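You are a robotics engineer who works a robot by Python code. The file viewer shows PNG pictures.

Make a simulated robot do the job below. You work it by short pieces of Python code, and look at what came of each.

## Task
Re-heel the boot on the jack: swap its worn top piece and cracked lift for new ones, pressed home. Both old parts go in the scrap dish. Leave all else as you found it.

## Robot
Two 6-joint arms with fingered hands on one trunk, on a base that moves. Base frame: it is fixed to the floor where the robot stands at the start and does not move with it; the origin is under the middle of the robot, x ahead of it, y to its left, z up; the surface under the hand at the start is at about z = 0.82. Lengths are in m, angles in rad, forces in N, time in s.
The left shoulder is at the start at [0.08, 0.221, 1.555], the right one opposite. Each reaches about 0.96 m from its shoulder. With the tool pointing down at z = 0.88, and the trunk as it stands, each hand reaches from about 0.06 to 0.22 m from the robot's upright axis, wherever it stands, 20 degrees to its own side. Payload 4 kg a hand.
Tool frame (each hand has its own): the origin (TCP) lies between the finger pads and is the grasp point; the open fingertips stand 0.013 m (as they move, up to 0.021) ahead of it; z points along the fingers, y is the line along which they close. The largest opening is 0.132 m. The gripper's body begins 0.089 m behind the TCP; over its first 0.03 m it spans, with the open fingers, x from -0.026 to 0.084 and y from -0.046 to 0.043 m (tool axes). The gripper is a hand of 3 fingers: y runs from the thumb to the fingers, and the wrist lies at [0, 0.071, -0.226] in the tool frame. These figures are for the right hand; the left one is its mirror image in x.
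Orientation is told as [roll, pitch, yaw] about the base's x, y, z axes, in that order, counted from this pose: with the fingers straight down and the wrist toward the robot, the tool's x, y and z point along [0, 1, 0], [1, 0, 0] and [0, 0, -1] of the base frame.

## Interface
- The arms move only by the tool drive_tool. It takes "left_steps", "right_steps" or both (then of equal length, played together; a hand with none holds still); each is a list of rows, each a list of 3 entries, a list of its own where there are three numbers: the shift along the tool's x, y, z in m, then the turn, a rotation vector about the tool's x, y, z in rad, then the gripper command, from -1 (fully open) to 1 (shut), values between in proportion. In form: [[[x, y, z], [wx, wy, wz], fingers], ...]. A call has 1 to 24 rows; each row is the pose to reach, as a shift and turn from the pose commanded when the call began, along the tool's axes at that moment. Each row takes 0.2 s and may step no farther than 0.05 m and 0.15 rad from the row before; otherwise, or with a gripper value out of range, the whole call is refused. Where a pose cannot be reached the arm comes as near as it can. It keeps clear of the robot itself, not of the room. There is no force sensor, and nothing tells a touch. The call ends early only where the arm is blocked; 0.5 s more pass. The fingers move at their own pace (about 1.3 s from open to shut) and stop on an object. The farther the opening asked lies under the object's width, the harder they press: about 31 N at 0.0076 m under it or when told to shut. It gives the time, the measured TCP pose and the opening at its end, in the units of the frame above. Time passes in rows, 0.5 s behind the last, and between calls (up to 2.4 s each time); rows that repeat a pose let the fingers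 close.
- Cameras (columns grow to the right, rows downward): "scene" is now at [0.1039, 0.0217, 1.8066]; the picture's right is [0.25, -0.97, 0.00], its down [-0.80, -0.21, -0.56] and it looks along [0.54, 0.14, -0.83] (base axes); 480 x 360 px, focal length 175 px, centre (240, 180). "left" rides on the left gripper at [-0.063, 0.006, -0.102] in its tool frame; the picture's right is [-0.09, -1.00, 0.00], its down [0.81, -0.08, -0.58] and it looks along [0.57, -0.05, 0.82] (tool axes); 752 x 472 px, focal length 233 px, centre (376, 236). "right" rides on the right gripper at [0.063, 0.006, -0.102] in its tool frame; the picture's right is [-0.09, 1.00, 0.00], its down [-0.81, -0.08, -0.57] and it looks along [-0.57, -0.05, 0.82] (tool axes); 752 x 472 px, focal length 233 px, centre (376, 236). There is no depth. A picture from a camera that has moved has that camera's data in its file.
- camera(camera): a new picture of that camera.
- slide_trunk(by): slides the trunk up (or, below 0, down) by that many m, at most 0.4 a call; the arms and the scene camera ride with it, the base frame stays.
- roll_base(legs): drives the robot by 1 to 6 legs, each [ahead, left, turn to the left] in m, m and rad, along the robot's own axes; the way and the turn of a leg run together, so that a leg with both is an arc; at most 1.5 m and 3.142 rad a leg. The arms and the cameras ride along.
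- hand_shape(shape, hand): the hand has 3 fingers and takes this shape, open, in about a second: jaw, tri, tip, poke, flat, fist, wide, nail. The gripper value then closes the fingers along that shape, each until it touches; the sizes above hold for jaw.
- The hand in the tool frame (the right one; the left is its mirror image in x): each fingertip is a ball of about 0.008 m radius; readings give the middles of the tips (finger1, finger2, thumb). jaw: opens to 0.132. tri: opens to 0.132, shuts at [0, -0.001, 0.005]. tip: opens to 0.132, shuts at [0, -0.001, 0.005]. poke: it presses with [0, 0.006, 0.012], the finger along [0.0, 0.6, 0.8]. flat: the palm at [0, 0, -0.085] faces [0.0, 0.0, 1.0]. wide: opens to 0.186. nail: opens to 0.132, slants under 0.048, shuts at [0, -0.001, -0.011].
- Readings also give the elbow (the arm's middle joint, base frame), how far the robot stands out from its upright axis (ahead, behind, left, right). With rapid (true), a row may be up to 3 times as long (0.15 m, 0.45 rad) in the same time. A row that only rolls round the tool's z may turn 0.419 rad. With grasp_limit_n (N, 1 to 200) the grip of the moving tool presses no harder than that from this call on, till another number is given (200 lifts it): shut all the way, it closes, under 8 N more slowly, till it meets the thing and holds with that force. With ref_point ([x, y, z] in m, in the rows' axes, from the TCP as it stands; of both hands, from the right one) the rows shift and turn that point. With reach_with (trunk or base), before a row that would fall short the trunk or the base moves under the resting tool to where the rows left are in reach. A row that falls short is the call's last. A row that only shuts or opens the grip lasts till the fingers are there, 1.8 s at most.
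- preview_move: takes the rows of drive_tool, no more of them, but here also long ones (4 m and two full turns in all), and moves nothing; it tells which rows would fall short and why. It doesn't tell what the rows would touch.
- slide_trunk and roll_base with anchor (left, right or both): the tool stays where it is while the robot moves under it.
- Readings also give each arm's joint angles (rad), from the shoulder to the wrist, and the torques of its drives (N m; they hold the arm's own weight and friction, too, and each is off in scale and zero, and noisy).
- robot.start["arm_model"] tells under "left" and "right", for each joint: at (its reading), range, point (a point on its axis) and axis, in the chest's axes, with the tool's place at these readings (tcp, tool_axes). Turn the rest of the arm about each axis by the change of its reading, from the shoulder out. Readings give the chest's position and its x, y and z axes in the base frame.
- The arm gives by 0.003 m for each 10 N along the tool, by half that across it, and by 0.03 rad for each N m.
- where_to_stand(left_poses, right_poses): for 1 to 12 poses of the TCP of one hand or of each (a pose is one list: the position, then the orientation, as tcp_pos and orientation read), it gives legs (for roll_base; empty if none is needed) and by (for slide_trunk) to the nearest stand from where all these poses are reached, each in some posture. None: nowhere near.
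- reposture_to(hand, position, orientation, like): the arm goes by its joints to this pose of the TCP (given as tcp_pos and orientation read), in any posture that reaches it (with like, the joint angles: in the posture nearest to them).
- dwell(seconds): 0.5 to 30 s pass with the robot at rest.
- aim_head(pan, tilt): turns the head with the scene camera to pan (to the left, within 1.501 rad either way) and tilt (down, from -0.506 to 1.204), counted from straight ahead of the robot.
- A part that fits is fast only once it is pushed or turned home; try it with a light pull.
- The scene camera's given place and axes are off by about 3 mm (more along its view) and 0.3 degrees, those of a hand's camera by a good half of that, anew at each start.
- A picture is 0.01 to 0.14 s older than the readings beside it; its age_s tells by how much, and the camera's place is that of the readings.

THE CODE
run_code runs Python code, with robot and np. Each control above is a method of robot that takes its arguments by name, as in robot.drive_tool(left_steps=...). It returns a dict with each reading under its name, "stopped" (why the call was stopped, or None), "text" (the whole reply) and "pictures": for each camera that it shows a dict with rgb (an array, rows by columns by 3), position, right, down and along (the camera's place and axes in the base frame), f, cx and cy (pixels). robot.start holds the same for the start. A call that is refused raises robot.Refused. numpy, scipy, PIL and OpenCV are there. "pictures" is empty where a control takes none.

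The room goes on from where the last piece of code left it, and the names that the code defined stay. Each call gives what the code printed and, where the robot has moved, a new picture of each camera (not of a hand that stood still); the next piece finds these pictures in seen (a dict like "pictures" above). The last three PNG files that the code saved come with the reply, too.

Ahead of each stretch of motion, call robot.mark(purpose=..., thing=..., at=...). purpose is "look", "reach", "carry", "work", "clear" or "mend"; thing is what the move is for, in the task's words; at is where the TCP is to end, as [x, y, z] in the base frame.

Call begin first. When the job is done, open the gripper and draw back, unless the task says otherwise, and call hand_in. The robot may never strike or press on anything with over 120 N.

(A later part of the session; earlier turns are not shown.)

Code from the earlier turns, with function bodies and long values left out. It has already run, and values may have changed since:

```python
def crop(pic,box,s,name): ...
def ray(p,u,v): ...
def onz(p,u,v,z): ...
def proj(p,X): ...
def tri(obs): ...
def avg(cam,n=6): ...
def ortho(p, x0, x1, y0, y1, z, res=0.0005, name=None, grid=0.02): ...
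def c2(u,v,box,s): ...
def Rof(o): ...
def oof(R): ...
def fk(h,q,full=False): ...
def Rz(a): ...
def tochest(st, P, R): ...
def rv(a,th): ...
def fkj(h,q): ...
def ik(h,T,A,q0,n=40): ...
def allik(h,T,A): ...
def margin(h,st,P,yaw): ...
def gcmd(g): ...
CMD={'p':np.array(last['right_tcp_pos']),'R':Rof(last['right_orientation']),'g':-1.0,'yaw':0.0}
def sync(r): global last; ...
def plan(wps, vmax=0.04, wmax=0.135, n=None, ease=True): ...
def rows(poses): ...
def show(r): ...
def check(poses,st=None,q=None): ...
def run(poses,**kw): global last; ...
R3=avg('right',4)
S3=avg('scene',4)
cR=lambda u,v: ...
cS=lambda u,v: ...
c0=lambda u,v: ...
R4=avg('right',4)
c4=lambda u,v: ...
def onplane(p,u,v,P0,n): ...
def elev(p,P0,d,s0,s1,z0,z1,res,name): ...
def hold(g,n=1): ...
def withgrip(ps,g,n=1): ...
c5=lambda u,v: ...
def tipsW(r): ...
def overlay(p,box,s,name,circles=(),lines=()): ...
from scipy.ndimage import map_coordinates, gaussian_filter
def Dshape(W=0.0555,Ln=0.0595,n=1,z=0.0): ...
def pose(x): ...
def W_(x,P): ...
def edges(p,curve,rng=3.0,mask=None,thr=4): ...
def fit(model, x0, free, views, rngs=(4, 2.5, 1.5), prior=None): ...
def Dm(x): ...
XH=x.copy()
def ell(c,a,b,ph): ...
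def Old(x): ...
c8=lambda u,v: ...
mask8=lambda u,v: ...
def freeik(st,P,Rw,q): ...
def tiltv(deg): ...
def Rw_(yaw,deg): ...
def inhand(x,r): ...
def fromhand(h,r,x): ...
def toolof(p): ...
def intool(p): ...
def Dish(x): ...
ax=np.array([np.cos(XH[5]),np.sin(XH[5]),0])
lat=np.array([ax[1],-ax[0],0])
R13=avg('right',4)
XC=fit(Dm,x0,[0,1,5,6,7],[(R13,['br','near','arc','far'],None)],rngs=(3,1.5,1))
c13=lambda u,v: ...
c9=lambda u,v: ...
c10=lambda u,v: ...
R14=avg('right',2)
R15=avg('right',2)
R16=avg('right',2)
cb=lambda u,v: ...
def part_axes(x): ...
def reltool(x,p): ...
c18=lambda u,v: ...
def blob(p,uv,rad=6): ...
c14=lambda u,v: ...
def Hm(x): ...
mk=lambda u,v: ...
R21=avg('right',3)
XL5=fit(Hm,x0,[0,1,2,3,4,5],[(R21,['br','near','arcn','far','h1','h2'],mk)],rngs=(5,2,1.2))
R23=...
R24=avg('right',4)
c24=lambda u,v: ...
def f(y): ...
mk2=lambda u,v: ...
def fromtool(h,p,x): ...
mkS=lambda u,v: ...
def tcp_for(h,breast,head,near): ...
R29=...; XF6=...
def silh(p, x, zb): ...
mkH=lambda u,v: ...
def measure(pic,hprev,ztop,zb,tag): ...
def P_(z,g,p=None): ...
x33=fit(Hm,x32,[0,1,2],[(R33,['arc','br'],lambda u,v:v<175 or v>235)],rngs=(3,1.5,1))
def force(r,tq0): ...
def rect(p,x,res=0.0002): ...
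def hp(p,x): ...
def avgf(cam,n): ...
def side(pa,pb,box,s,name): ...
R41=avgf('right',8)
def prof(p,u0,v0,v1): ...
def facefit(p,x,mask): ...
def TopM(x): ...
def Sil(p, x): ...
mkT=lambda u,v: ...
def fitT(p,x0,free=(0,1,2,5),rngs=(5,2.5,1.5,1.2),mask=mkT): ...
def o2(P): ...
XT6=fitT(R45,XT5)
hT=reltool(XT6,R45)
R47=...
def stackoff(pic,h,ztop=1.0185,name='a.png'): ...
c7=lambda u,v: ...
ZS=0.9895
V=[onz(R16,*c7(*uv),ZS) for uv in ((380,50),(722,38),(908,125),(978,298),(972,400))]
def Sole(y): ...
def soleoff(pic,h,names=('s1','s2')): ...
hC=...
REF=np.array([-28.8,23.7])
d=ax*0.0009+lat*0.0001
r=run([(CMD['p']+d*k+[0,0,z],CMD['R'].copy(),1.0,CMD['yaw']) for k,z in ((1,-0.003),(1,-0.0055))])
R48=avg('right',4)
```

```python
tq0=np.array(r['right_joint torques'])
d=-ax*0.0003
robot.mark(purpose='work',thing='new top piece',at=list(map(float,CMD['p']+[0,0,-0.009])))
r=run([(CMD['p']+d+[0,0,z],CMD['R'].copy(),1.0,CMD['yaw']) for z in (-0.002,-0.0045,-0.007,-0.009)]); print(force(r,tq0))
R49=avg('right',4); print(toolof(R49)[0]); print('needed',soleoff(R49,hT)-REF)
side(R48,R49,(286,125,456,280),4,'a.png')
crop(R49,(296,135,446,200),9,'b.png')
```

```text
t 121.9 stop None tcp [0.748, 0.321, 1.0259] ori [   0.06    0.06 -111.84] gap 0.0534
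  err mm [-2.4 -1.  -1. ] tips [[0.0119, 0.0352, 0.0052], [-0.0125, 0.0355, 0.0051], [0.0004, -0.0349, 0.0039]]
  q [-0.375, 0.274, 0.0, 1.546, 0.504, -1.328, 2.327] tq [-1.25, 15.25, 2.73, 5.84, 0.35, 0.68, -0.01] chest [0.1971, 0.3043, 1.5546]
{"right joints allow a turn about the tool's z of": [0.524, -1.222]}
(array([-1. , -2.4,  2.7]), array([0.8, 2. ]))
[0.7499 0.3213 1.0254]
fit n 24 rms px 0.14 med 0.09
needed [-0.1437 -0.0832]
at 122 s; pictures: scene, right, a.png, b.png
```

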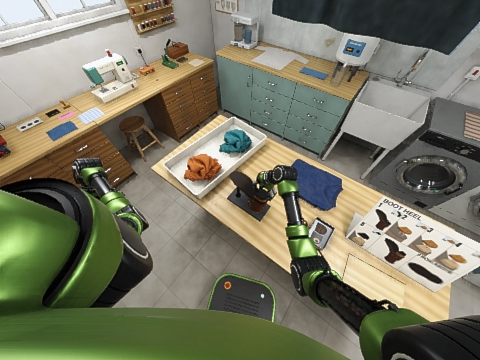

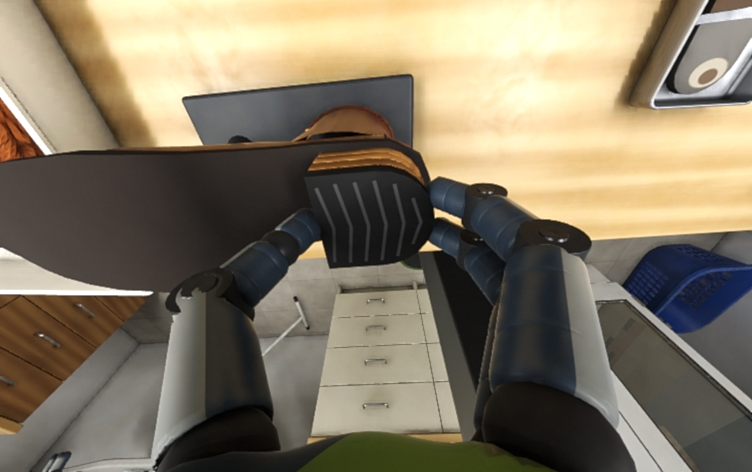

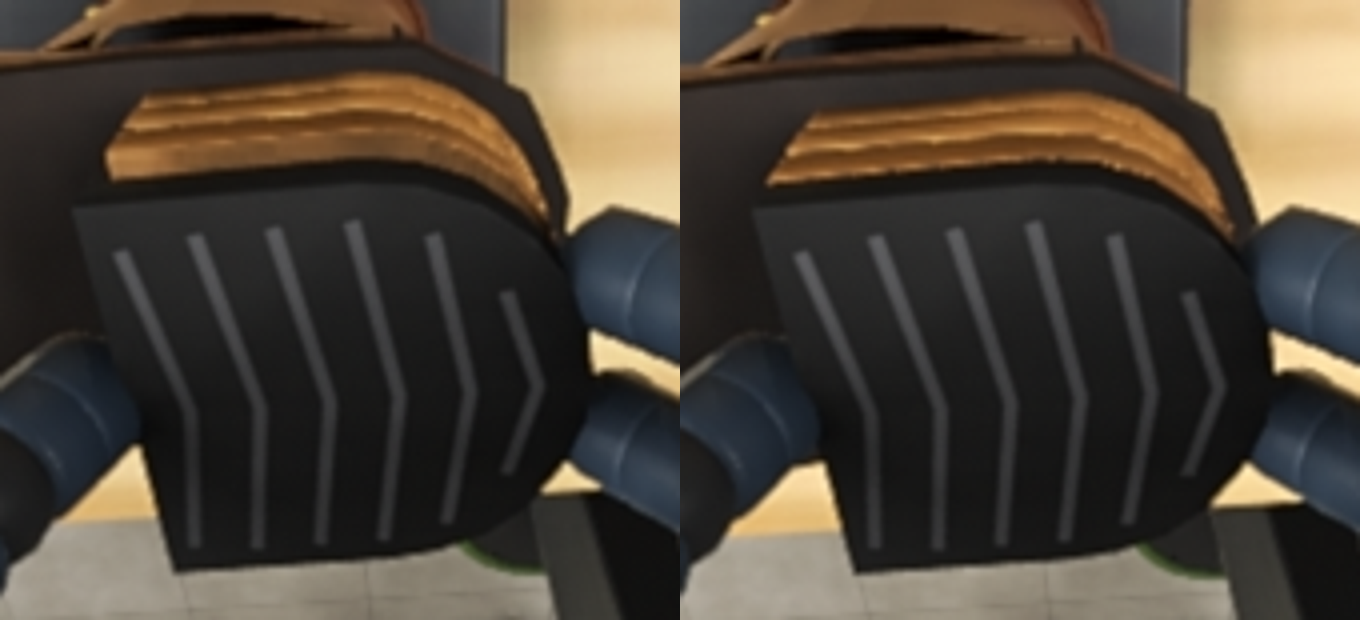

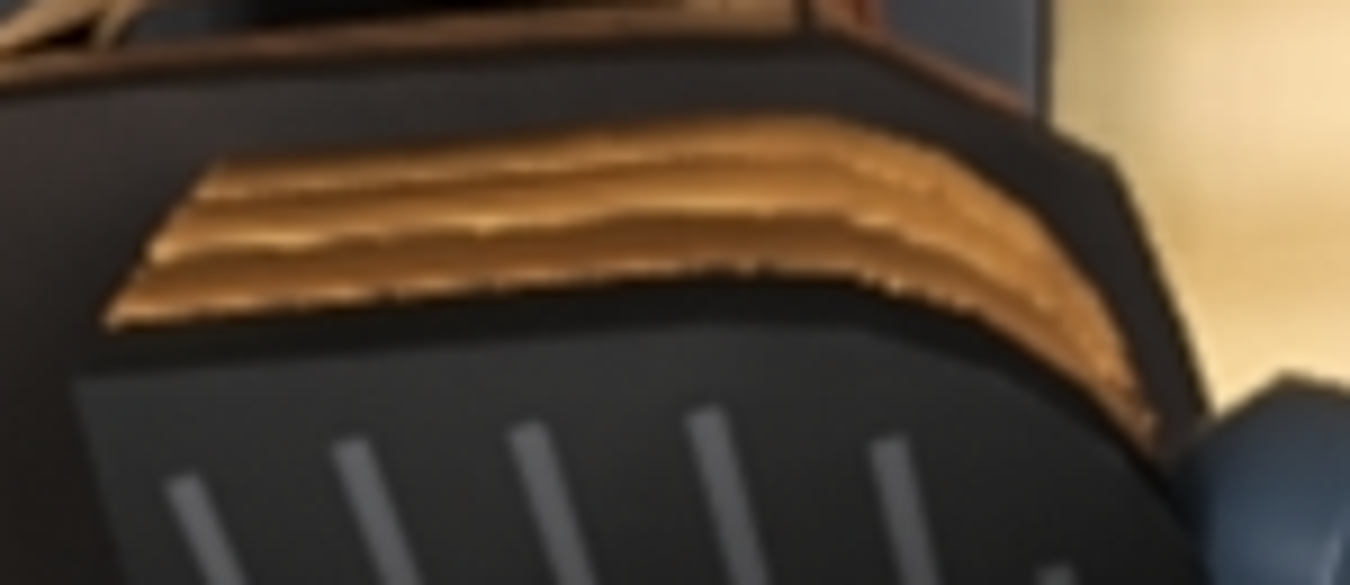

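```python
pc=CMD['p']+ax*0.001+lat*0.0005; z0=CMD['p'][2]; Rc=CMD['R'].copy(); yc=CMD['yaw']
robot.mark(purpose='work',thing='new top piece',at=[float(pc[0]),float(pc[1]),1.039])
ps=hold(gcmd(0.066))+[P_(z0+0.010,0.066,CMD['p']),P_(1.050,0.064),P_(1.051,0.04),P_(1.049,0.018),P_(1.046,0.018)]
r=run(ps,grasp_limit_n=200)
R50=avg('right',3); tq0=np.array(r['right_joint torques'])
r=run([P_(z,0.018) for z in (1.041,1.036,1.031,1.026,1.022,1.020)]); print(force(r,tq0))
R51=avg('right',3)
side(R50,R51,(296,130,446,270),4.5,'a.png')
print(toolof(R50)[0],toolof(R51)[0])
```

```text
t 124.4 stop None tcp [0.7501, 0.3236, 1.0443] ori [   0.06    0.06 -111.84] gap 0.0195
  err mm [-1.1  0.9 -1.7] tips [[0.0124, 0.0163, 0.0041], [-0.0118, 0.0155, 0.0044], [-0.0003, -0.0149, 0.0025]]
  q [-0.375, 0.286, 0.0, 1.585, 0.499, -1.37, 2.351] tq [-0.08, 15.29, 2.27, 6.21, 0.43, 0.65, -0.08] chest [0.1972, 0.3044, 1.5546]
{"right joints allow a turn about the tool's z of": [0.524, -1.222]}
t 126.2 stop None tcp [0.7491, 0.3223, 1.037] ori [   0.46    0.23 -112.07] gap 0.0193
  err mm [-2.1 -0.4 17. ] tips [[0.012, 0.0108, 0.0009], [-0.0126, 0.0123, 0.0013], [0.0003, -0.0077, -0.0011]]
  q [-0.375, 0.288, 0.0, 1.55, 0.497, -1.34, 2.335] tq [-3.49, 0.24, 2.34, -5.88, 0.11, 0.89, -0.26] chest [0.1904, 0.301, 1.5554]
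{"right joints allow a turn about the tool's z of": [0.524, -1.222]}
(array([-4.5, -9.3, 35.1]), array([28.2, 31. ]))
[0.7505 0.3225 1.0451] [0.7505 0.3215 1.0362]
at 126 s; pictures: scene, right, a.png
```

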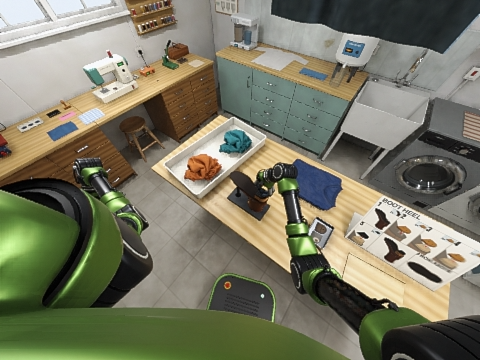

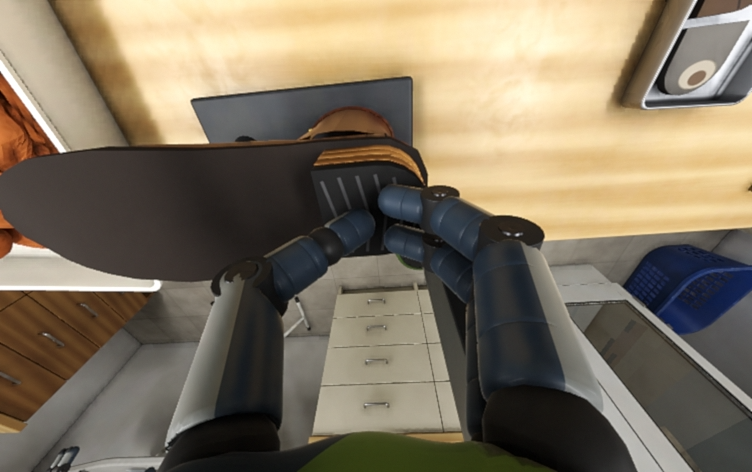

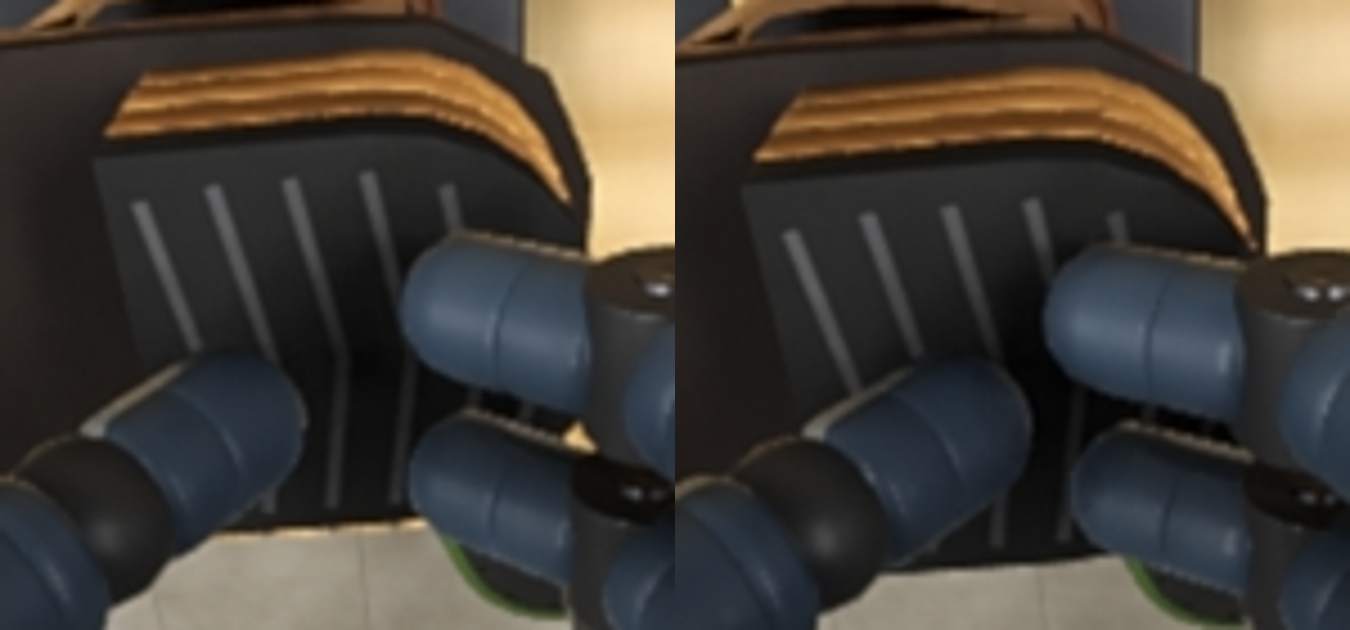

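```python
pg=pc-ax*0.001-lat*0.0005
robot.mark(purpose='work',thing='new top piece',at=[float(pg[0]),float(pg[1]),1.034])
ps=[P_(1.034,0.018),P_(1.048,0.022),P_(1.049,0.045,pg),P_(1.048,0.070,pg),P_(1.043,0.070,pg),P_(1.035,0.070,pg),P_(1.0288,0.070,pg)]
r=run(withgrip(ps,1.0),grasp_limit_n=2)
R52=avg('right',3); tq0=np.array(r['right_joint torques'])
q=CMD['p'].copy()
r=run([(q+[0,0,z],Rc,1.0,yc) for z in (0.002,0.004,0.0055)]); print(force(r,tq0))
R53=avg('right',3); print(toolof(R52)[0],toolof(R53)[0])
side(R52,R53,(291,130,451,280),4.2,'a.png')
```

```text
t 129.0 stop None tcp [0.7478, 0.3217, 1.0285] ori [   0.11    0.06 -112.01] gap 0.0556
  err mm [-2.6 -0.3 -0.3] tips [[0.0113, 0.036, 0.0052], [-0.0119, 0.0359, 0.0057], [-0.0001, -0.0375, 0.0037]]
  q [-0.374, 0.272, 0.0, 1.553, 0.504, -1.332, 2.328] tq [-0.44, 15.35, 2.26, 5.98, 0.32, 0.64, -0.04] chest [0.1968, 0.3049, 1.5546]
{"right joints allow a turn about the tool's z of": [0.524, -1.222]}
t 130.2 stop None tcp [0.7487, 0.3209, 1.0326] ori [   0.11    0.17 -112.01] gap 0.0553
  err mm [-1.7 -1.1 -1.7] tips [[0.0113, 0.036, 0.0052], [-0.0117, 0.0363, 0.0051], [-0.0006, -0.0362, 0.0041]]
  q [-0.375, 0.276, 0.0, 1.564, 0.503, -1.342, 2.335] tq [-0.32, 16.92, 2.4, 7.56, 0.5, 0.74, -0.09] chest [0.1969, 0.3048, 1.5546]
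{"right joints allow a turn about the tool's z of": [0.524, -1.222]}
(array([ 0.9,  0.7, -4.2]), array([-3., -4.]))
[0.7494 0.3207 1.0282] [0.7491 0.3213 1.0336]
at 130 s; pictures: scene, right, a.png
```

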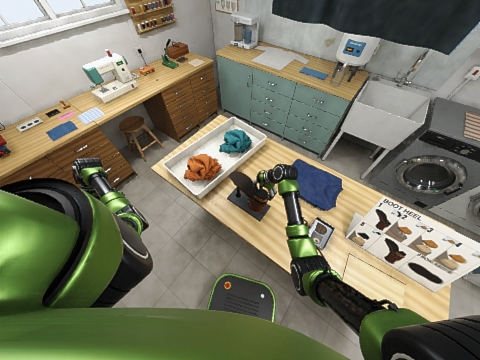

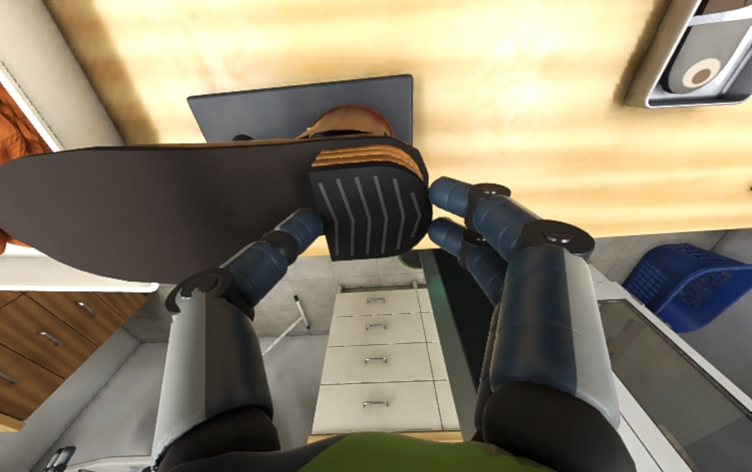

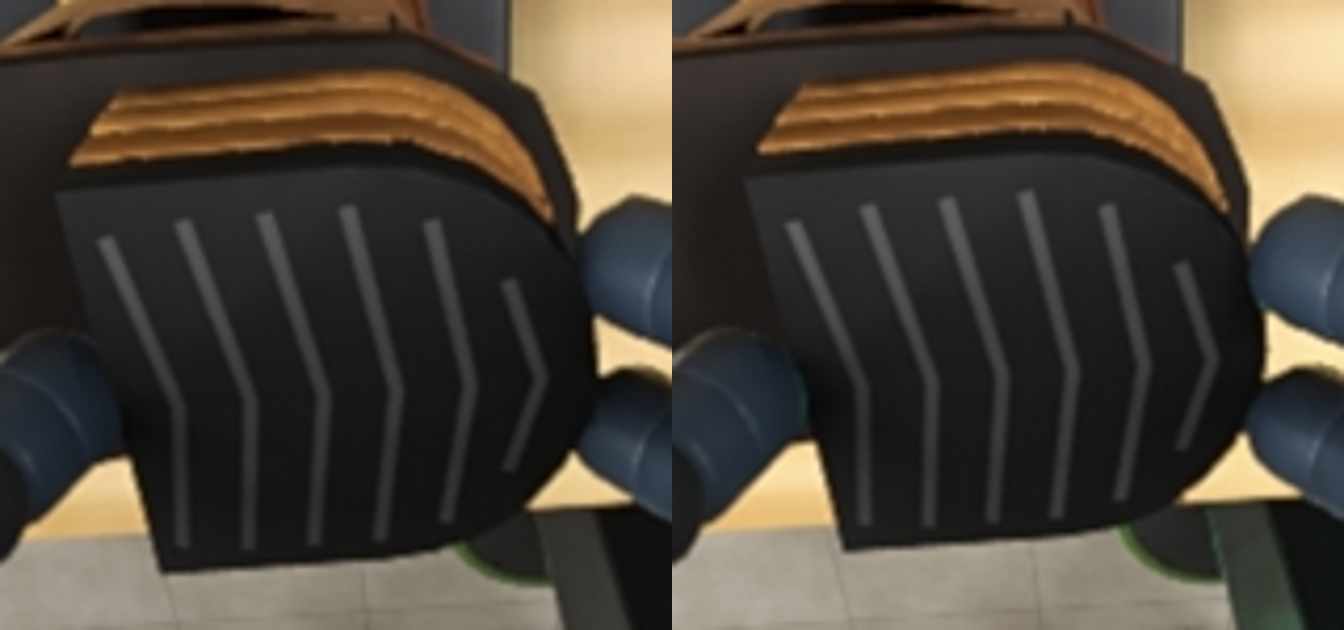

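```python
robot.mark(purpose='clear',thing='new top piece',at=[0.726,0.174,1.085])
ps=hold(gcmd(0.068))
r=run(ps+plan([(CMD['p']+[0,-0.003,0.035],-112,gcmd(0.09)),((0.728,0.174,1.085),-112,-1.0)],vmax=0.035)[0:0],grasp_limit_n=200)
r=run(plan([(CMD['p']+[0,-0.003,0.035],-112,gcmd(0.085)),((0.728,0.174,1.085),-112,-1.0)],vmax=0.03))
R54=avg('right',4); S54=avg('scene',4)
side(R3,R54,(124,160,274,280),4.5,'a.png')
side(S3,S54,(150,110,460,320),2.2,'b.png')
crop(S54,(290,200,420,320),8,'c.png')
XE=fitT(R53,np.r_[0.7611,0.3496,1.0275,0,0,np.radians(67.7),0.056,0.06,0.0088]); print(XE,np.degrees(XE[5]))
```

```text
t 131.4 stop None tcp [0.7484, 0.3232, 1.0336] ori [   0.11    0.06 -111.9 ] gap 0.0671
  err mm [-2.   1.2 -0.7] tips [[0.0109, 0.0424, 0.0059], [-0.0124, 0.0424, 0.0045], [0.0001, -0.0429, 0.004]]
  q [-0.375, 0.278, 0.0, 1.564, 0.503, -1.344, 2.335] tq [-0.21, 15.03, 2.43, 6.23, 0.31, 0.63, -0.07] chest [0.1969, 0.3049, 1.5546]
{"right joints allow a turn about the tool's z of": [0.524, -1.222]}
t 133.6 stop None tcp [0.726, 0.1748, 1.0824] ori [   0.23    0.17 -111.9 ] gap 0.1319
  err mm [-2.   0.8 -2.6] tips [[0.0118, 0.0741, 0.0039], [-0.012, 0.0736, 0.0047], [-0.0006, -0.0756, 0.0038]]
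  q [-0.065, 0.168, 0.0, 1.864, 0.625, -1.658, 2.19] tq [0.33, 13.74, 2.54, 5.43, 0.34, 0.48, -0.1] chest [0.1967, 0.3044, 1.5546]
{"right joints allow a turn about the tool's z of": [0.698, -0.524]}
fit n 54 rms px 0.19 med 0.1
[0.7596 0.3493 1.0277 0.     0.     1.1863 0.056  0.06   0.0088] 67.97217774992276
at 134 s; pictures: scene, right, a.png, b.png, c.png
```

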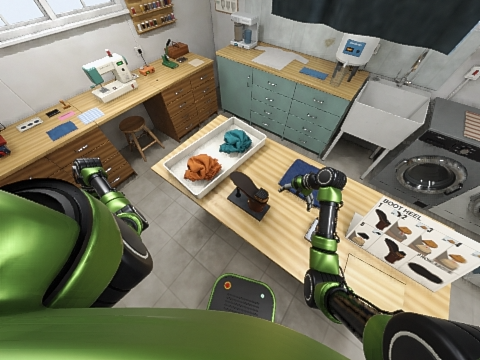

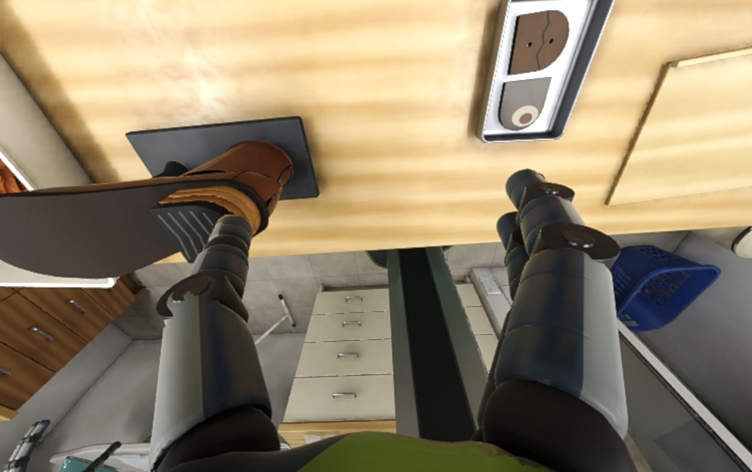

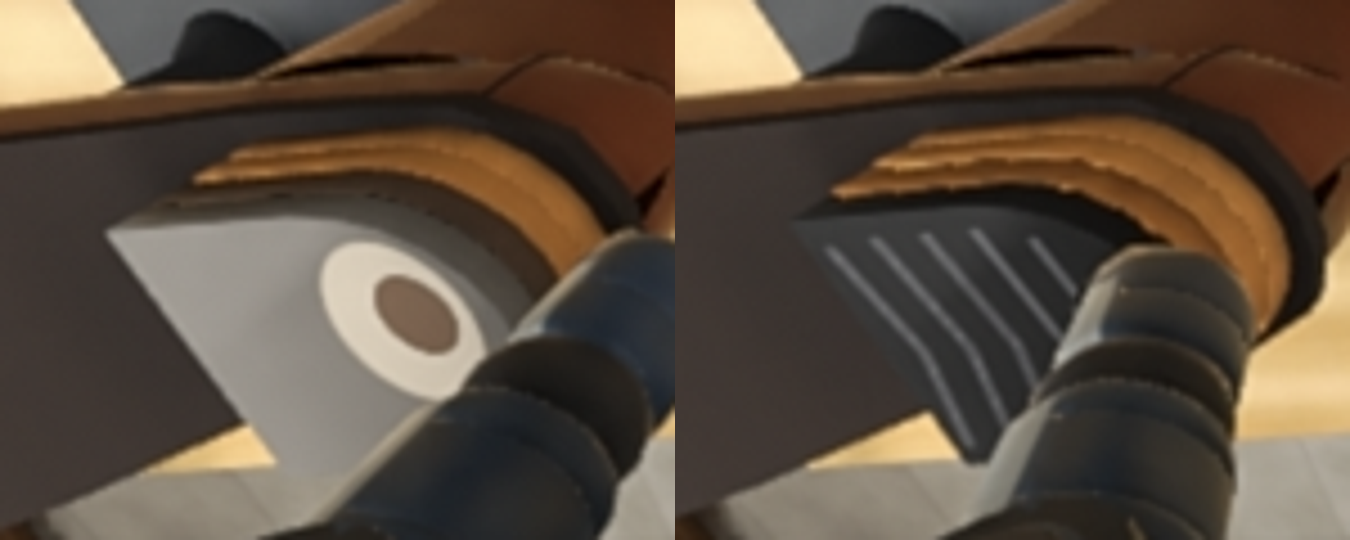

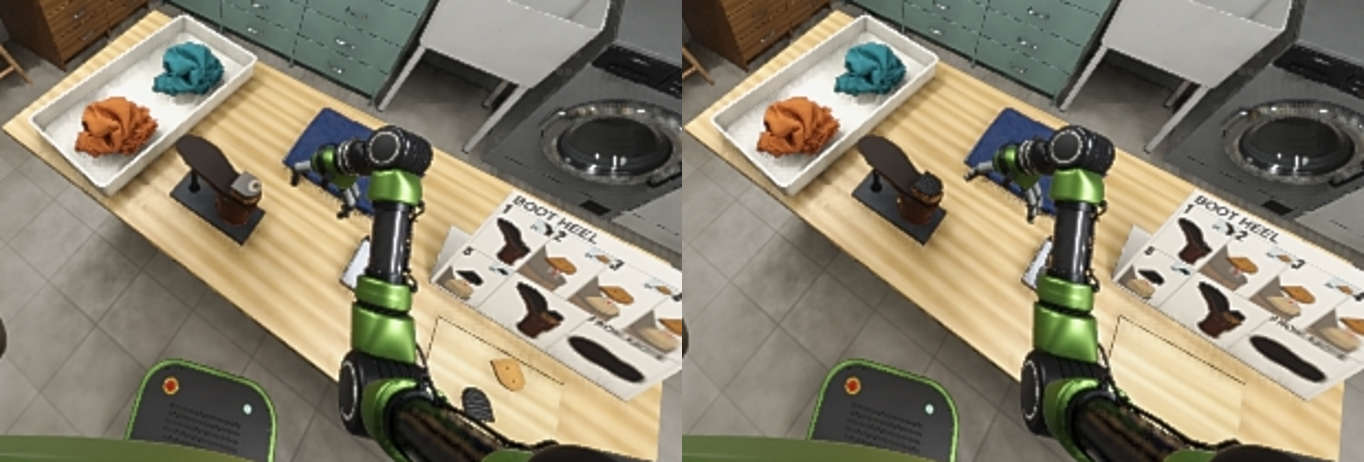

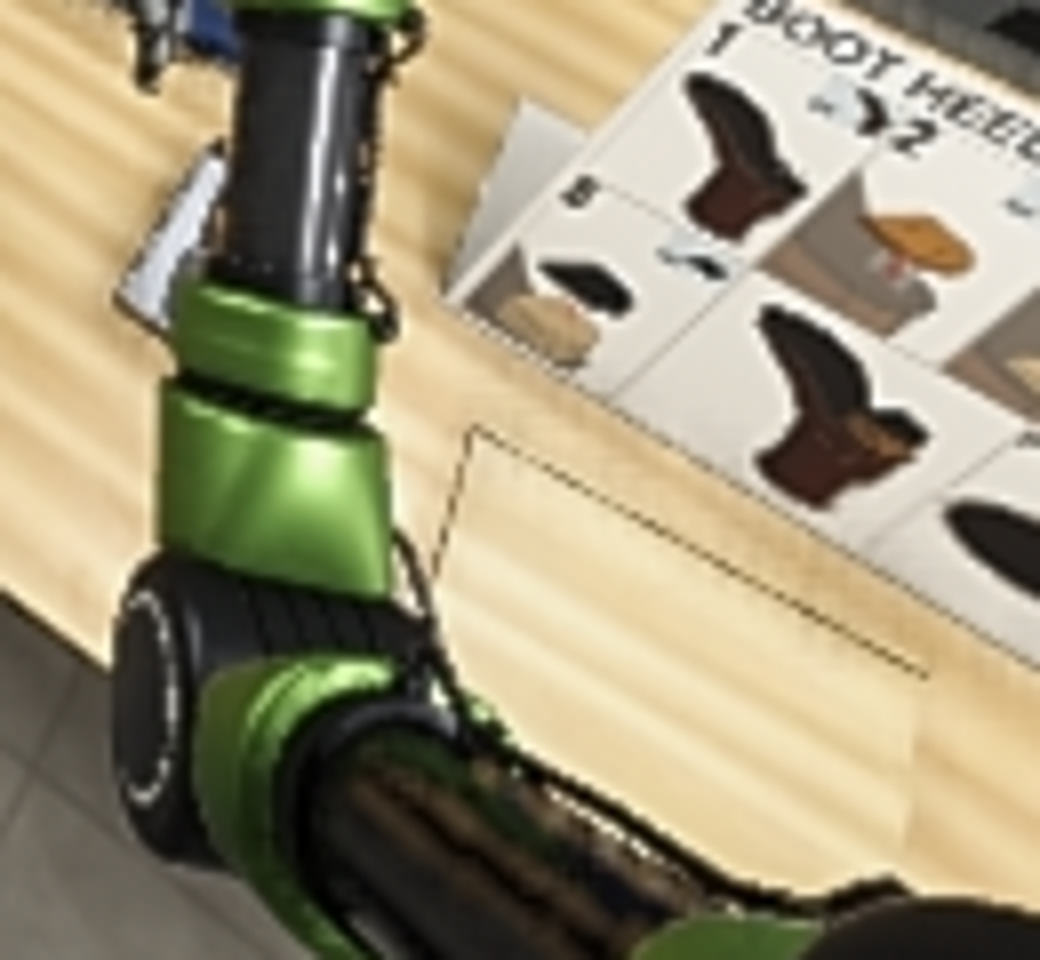

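```python
def band(p,x,azs,zs):
    # colour on the side wall, at world normal headings azs and depths zs under the top
    img=np.asarray(p['rgb'],float); c=W_(x,[-0.032,0,0]); out=[]
    for az in azs:
        row=[]
        for z in zs:
            a=np.radians(az+np.linspace(-6,6,9)); rad=0.0278 if z<=0 else 0.0278-z
            P=c+np.c_[rad*np.cos(a),rad*np.sin(a),np.full(9,min(z,0))]; uv=proj(p,P)
            row.append(map_coordinates(img[...,1],[uv[:,1]-.5,uv[:,0]-.5],order=1).mean())
        out.append(row)
    return np.array(out)
zs=[0.004,0.002,0.001,0,-0.002,-0.004,-0.006,-0.008,-0.0105,-0.012,-0.014,-0.016,-0.018,-0.022,-0.025]
np.set_printoptions(linewidth=200)
print('zs',zs)
print('R21 new, as it lay on the board'); print(band(R21,XL5,[-80,-95,-110],zs[:8]).round())
print('R29 new, after fall'); print(band(R29,XF6,[-80,-95,-110,-125],zs[:8]).round())
x41=fit(Hm,np.r_[x33[:2],1.0185,0,0,x33[5],0.056,0.06],[0,1,2],[(R41,['br','near','far','h1','h2'],mkS)],rngs=(2.5,1.5,1))
print('R41 stack'); print(band(R41,x41,[-80,-95,-110,-125],zs).round())
x23=fit(Dm,np.r_[XH[:2],1.009,0,0,XH[5],0.056,0.06],[0,1],[(R23,['br','far','arc'],lambda u,v:v<182)],rngs=(1.5,1))
print('R23 lift 2 on top'); print(band(R23,x23,[-25,-40,-55],zs[:12]).round())
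crop(R24,(320,135,420,212),13,'a.png')
crop(R54,(145,178,265,240),11,'b.png')
crop(R21,(300,150,440,200),10,'c.png')
```

```text
zs [0.004, 0.002, 0.001, 0, -0.002, -0.004, -0.006, -0.008, -0.0105, -0.012, -0.014, -0.016, -0.018, -0.022, -0.025]
R21 new, as it lay on the board
[[159. 159. 157. 152. 134. 121. 103. 100.]
 [155. 153. 153. 132. 117. 110. 101. 102.]
 [147. 146. 147. 123. 109. 101.  95.  99.]]
R29 new, after fall
[[190. 189. 191. 172. 152. 138. 135. 137.]
 [191. 190. 190. 178. 150. 134. 131. 131.]
 [193. 193. 192. 180. 152. 138. 134. 133.]
 [196. 195. 195. 183. 150. 135. 130. 129.]]
fit n 45 rms px 0.41 med 0.33
R41 stack
[[178. 177. 178. 126. 114. 116. 124. 139. 147. 145. 142. 140. 140. 144. 135.]
 [178. 177. 178. 139. 125. 120. 124. 144. 153. 151. 146. 143. 147. 149. 141.]
 [179. 179. 178. 148. 132. 124. 121. 143. 156. 150. 145. 140. 148. 149. 135.]
 [181. 181. 183. 148. 129. 121. 117. 131. 143. 140. 135. 132. 141. 139. 125.]]
fit n 14 rms px 0.21 med 0.15
R23 lift 2 on top
[[183. 183. 184. 168. 138. 112.  94.  93. 107. 113. 101.  83.]
 [181. 179. 179. 163. 141. 123. 110. 108. 122. 123. 117. 103.]
 [175. 175. 176. 162. 147. 133. 126. 125. 132. 135. 135. 129.]]
at 134 s; pictures: a.png, b.png, c.png
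```

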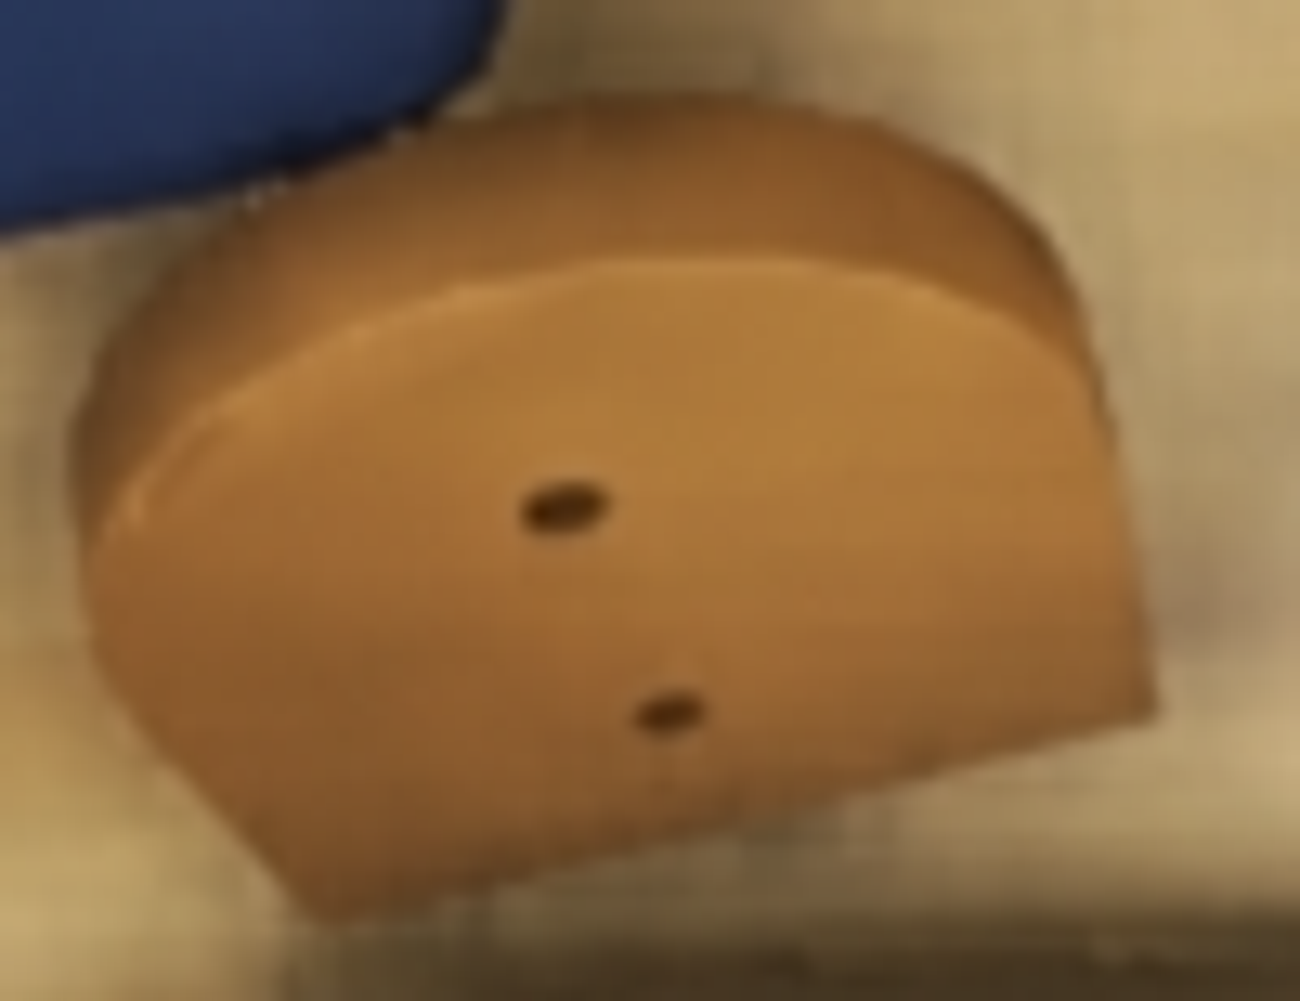

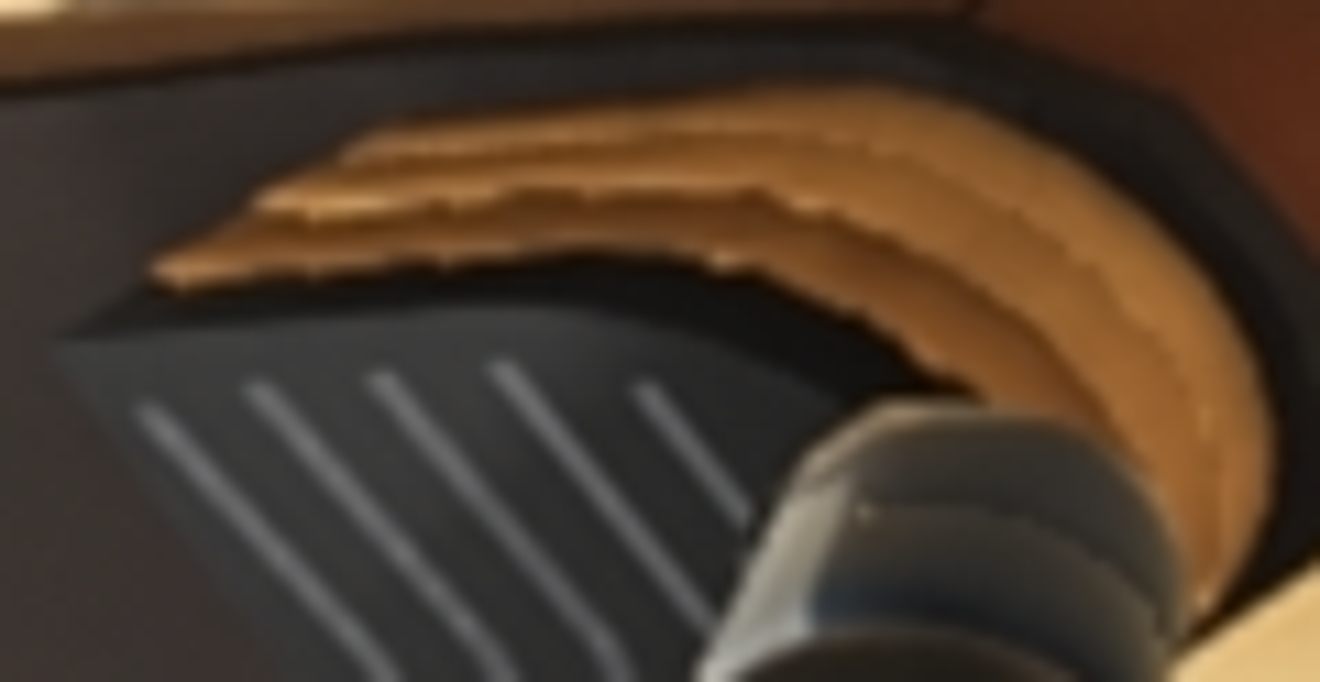

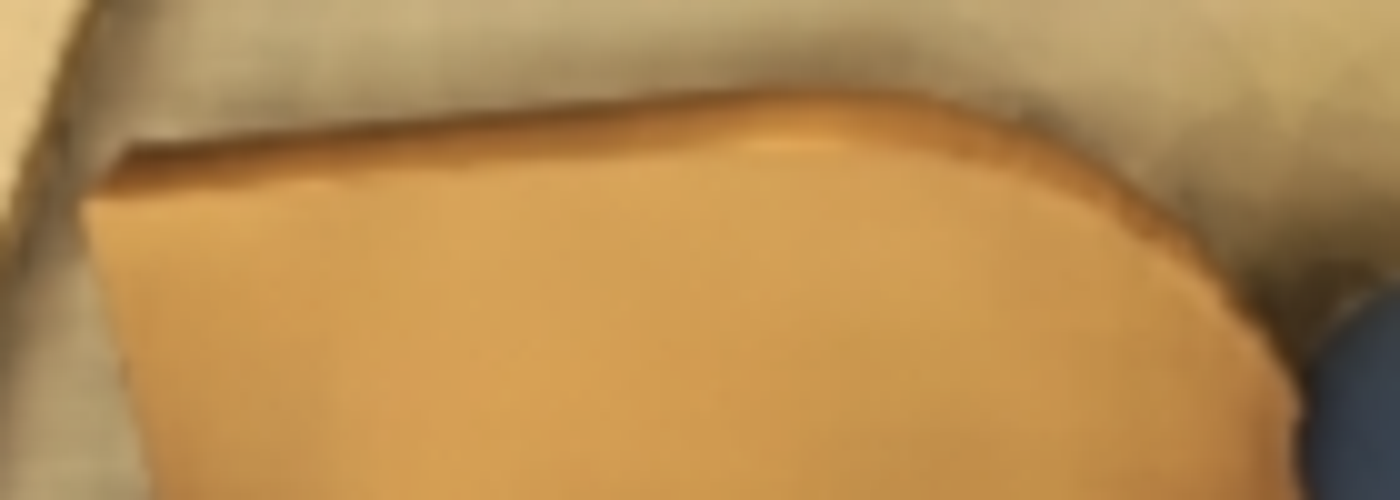

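```python
robot.mark(purpose='clear',thing='boot',at=[0.63,0.09,1.10])
r=run(plan([((0.63,0.09,1.10),-112,-1.0)],vmax=0.035))
S55=avg('scene',4)
crop(S55,(200,140,400,300),6,'a.png')
```

```text
t 135.2 stop None tcp [0.6276, 0.0888, 1.0988] ori [   0.23    0.17 -111.9 ] gap 0.1319
  err mm [-2.4 -1.2 -1.2] tips [[0.0118, 0.0741, 0.0039], [-0.012, 0.0736, 0.0047], [-0.0006, -0.0756, 0.0038]]
  q [0.173, -0.051, 0.0, 2.168, 0.719, -1.855, 2.079] tq [0.04, 8.01, 2.64, 5.94, 0.35, 0.39, -0.07] chest [0.1957, 0.3027, 1.5548]
{"right joints allow a turn about the tool's z of": [1.047, -0.175]}
at 135 s; pictures: scene, right, a.png
```

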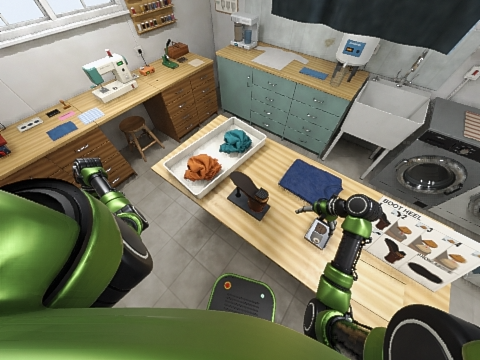

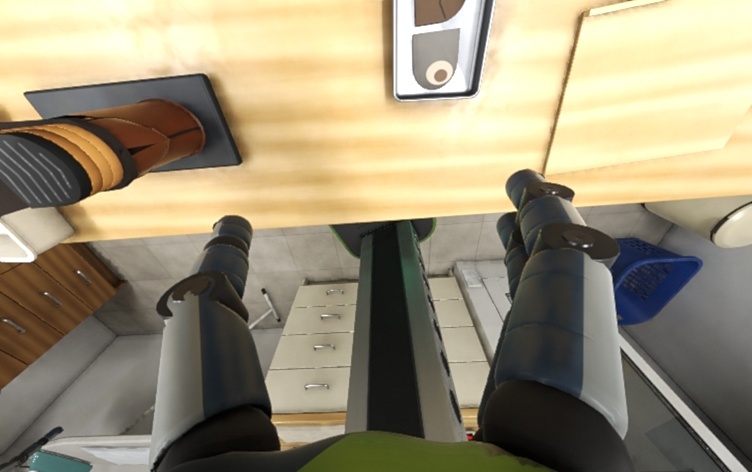

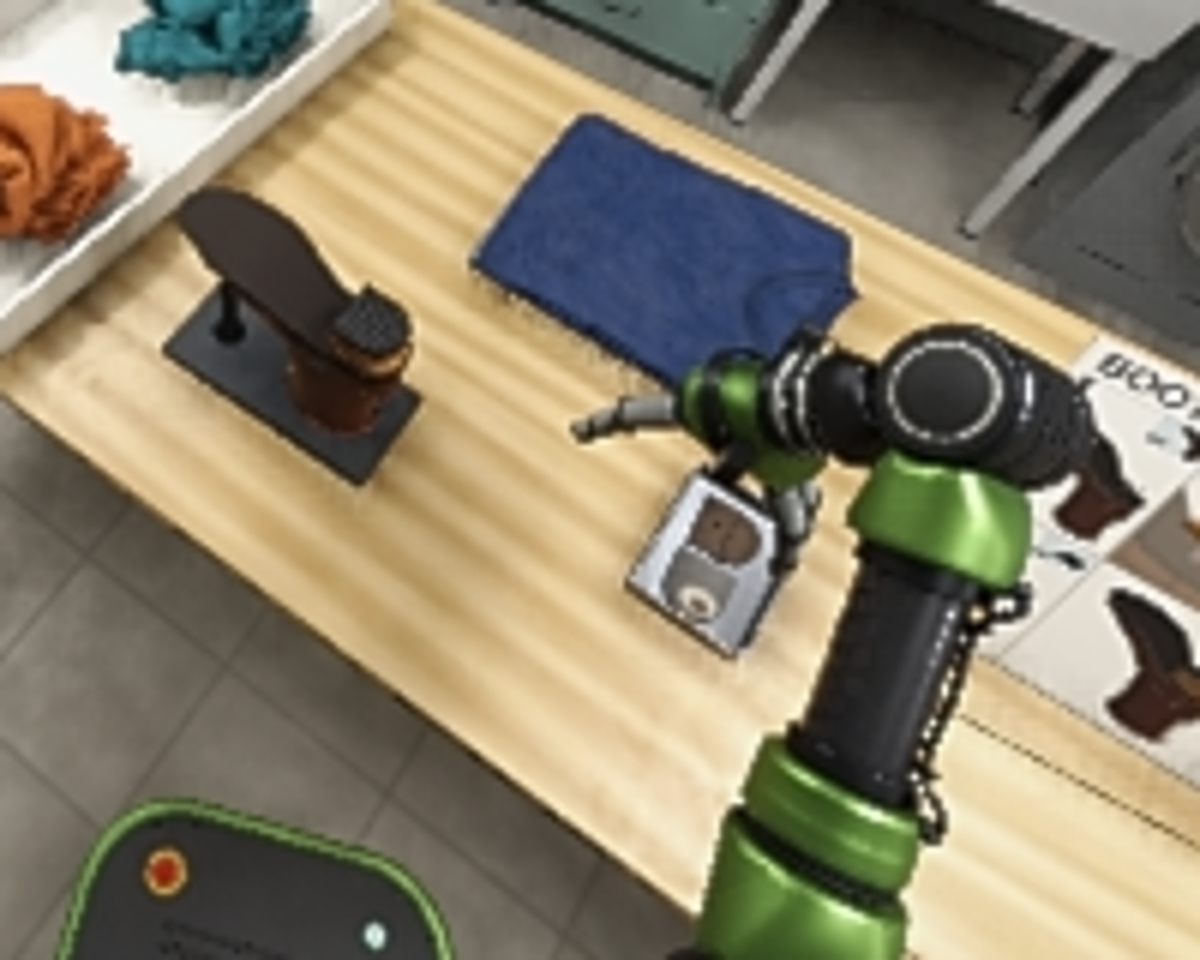

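Request:
hand_in()

```text
Handed in.
```

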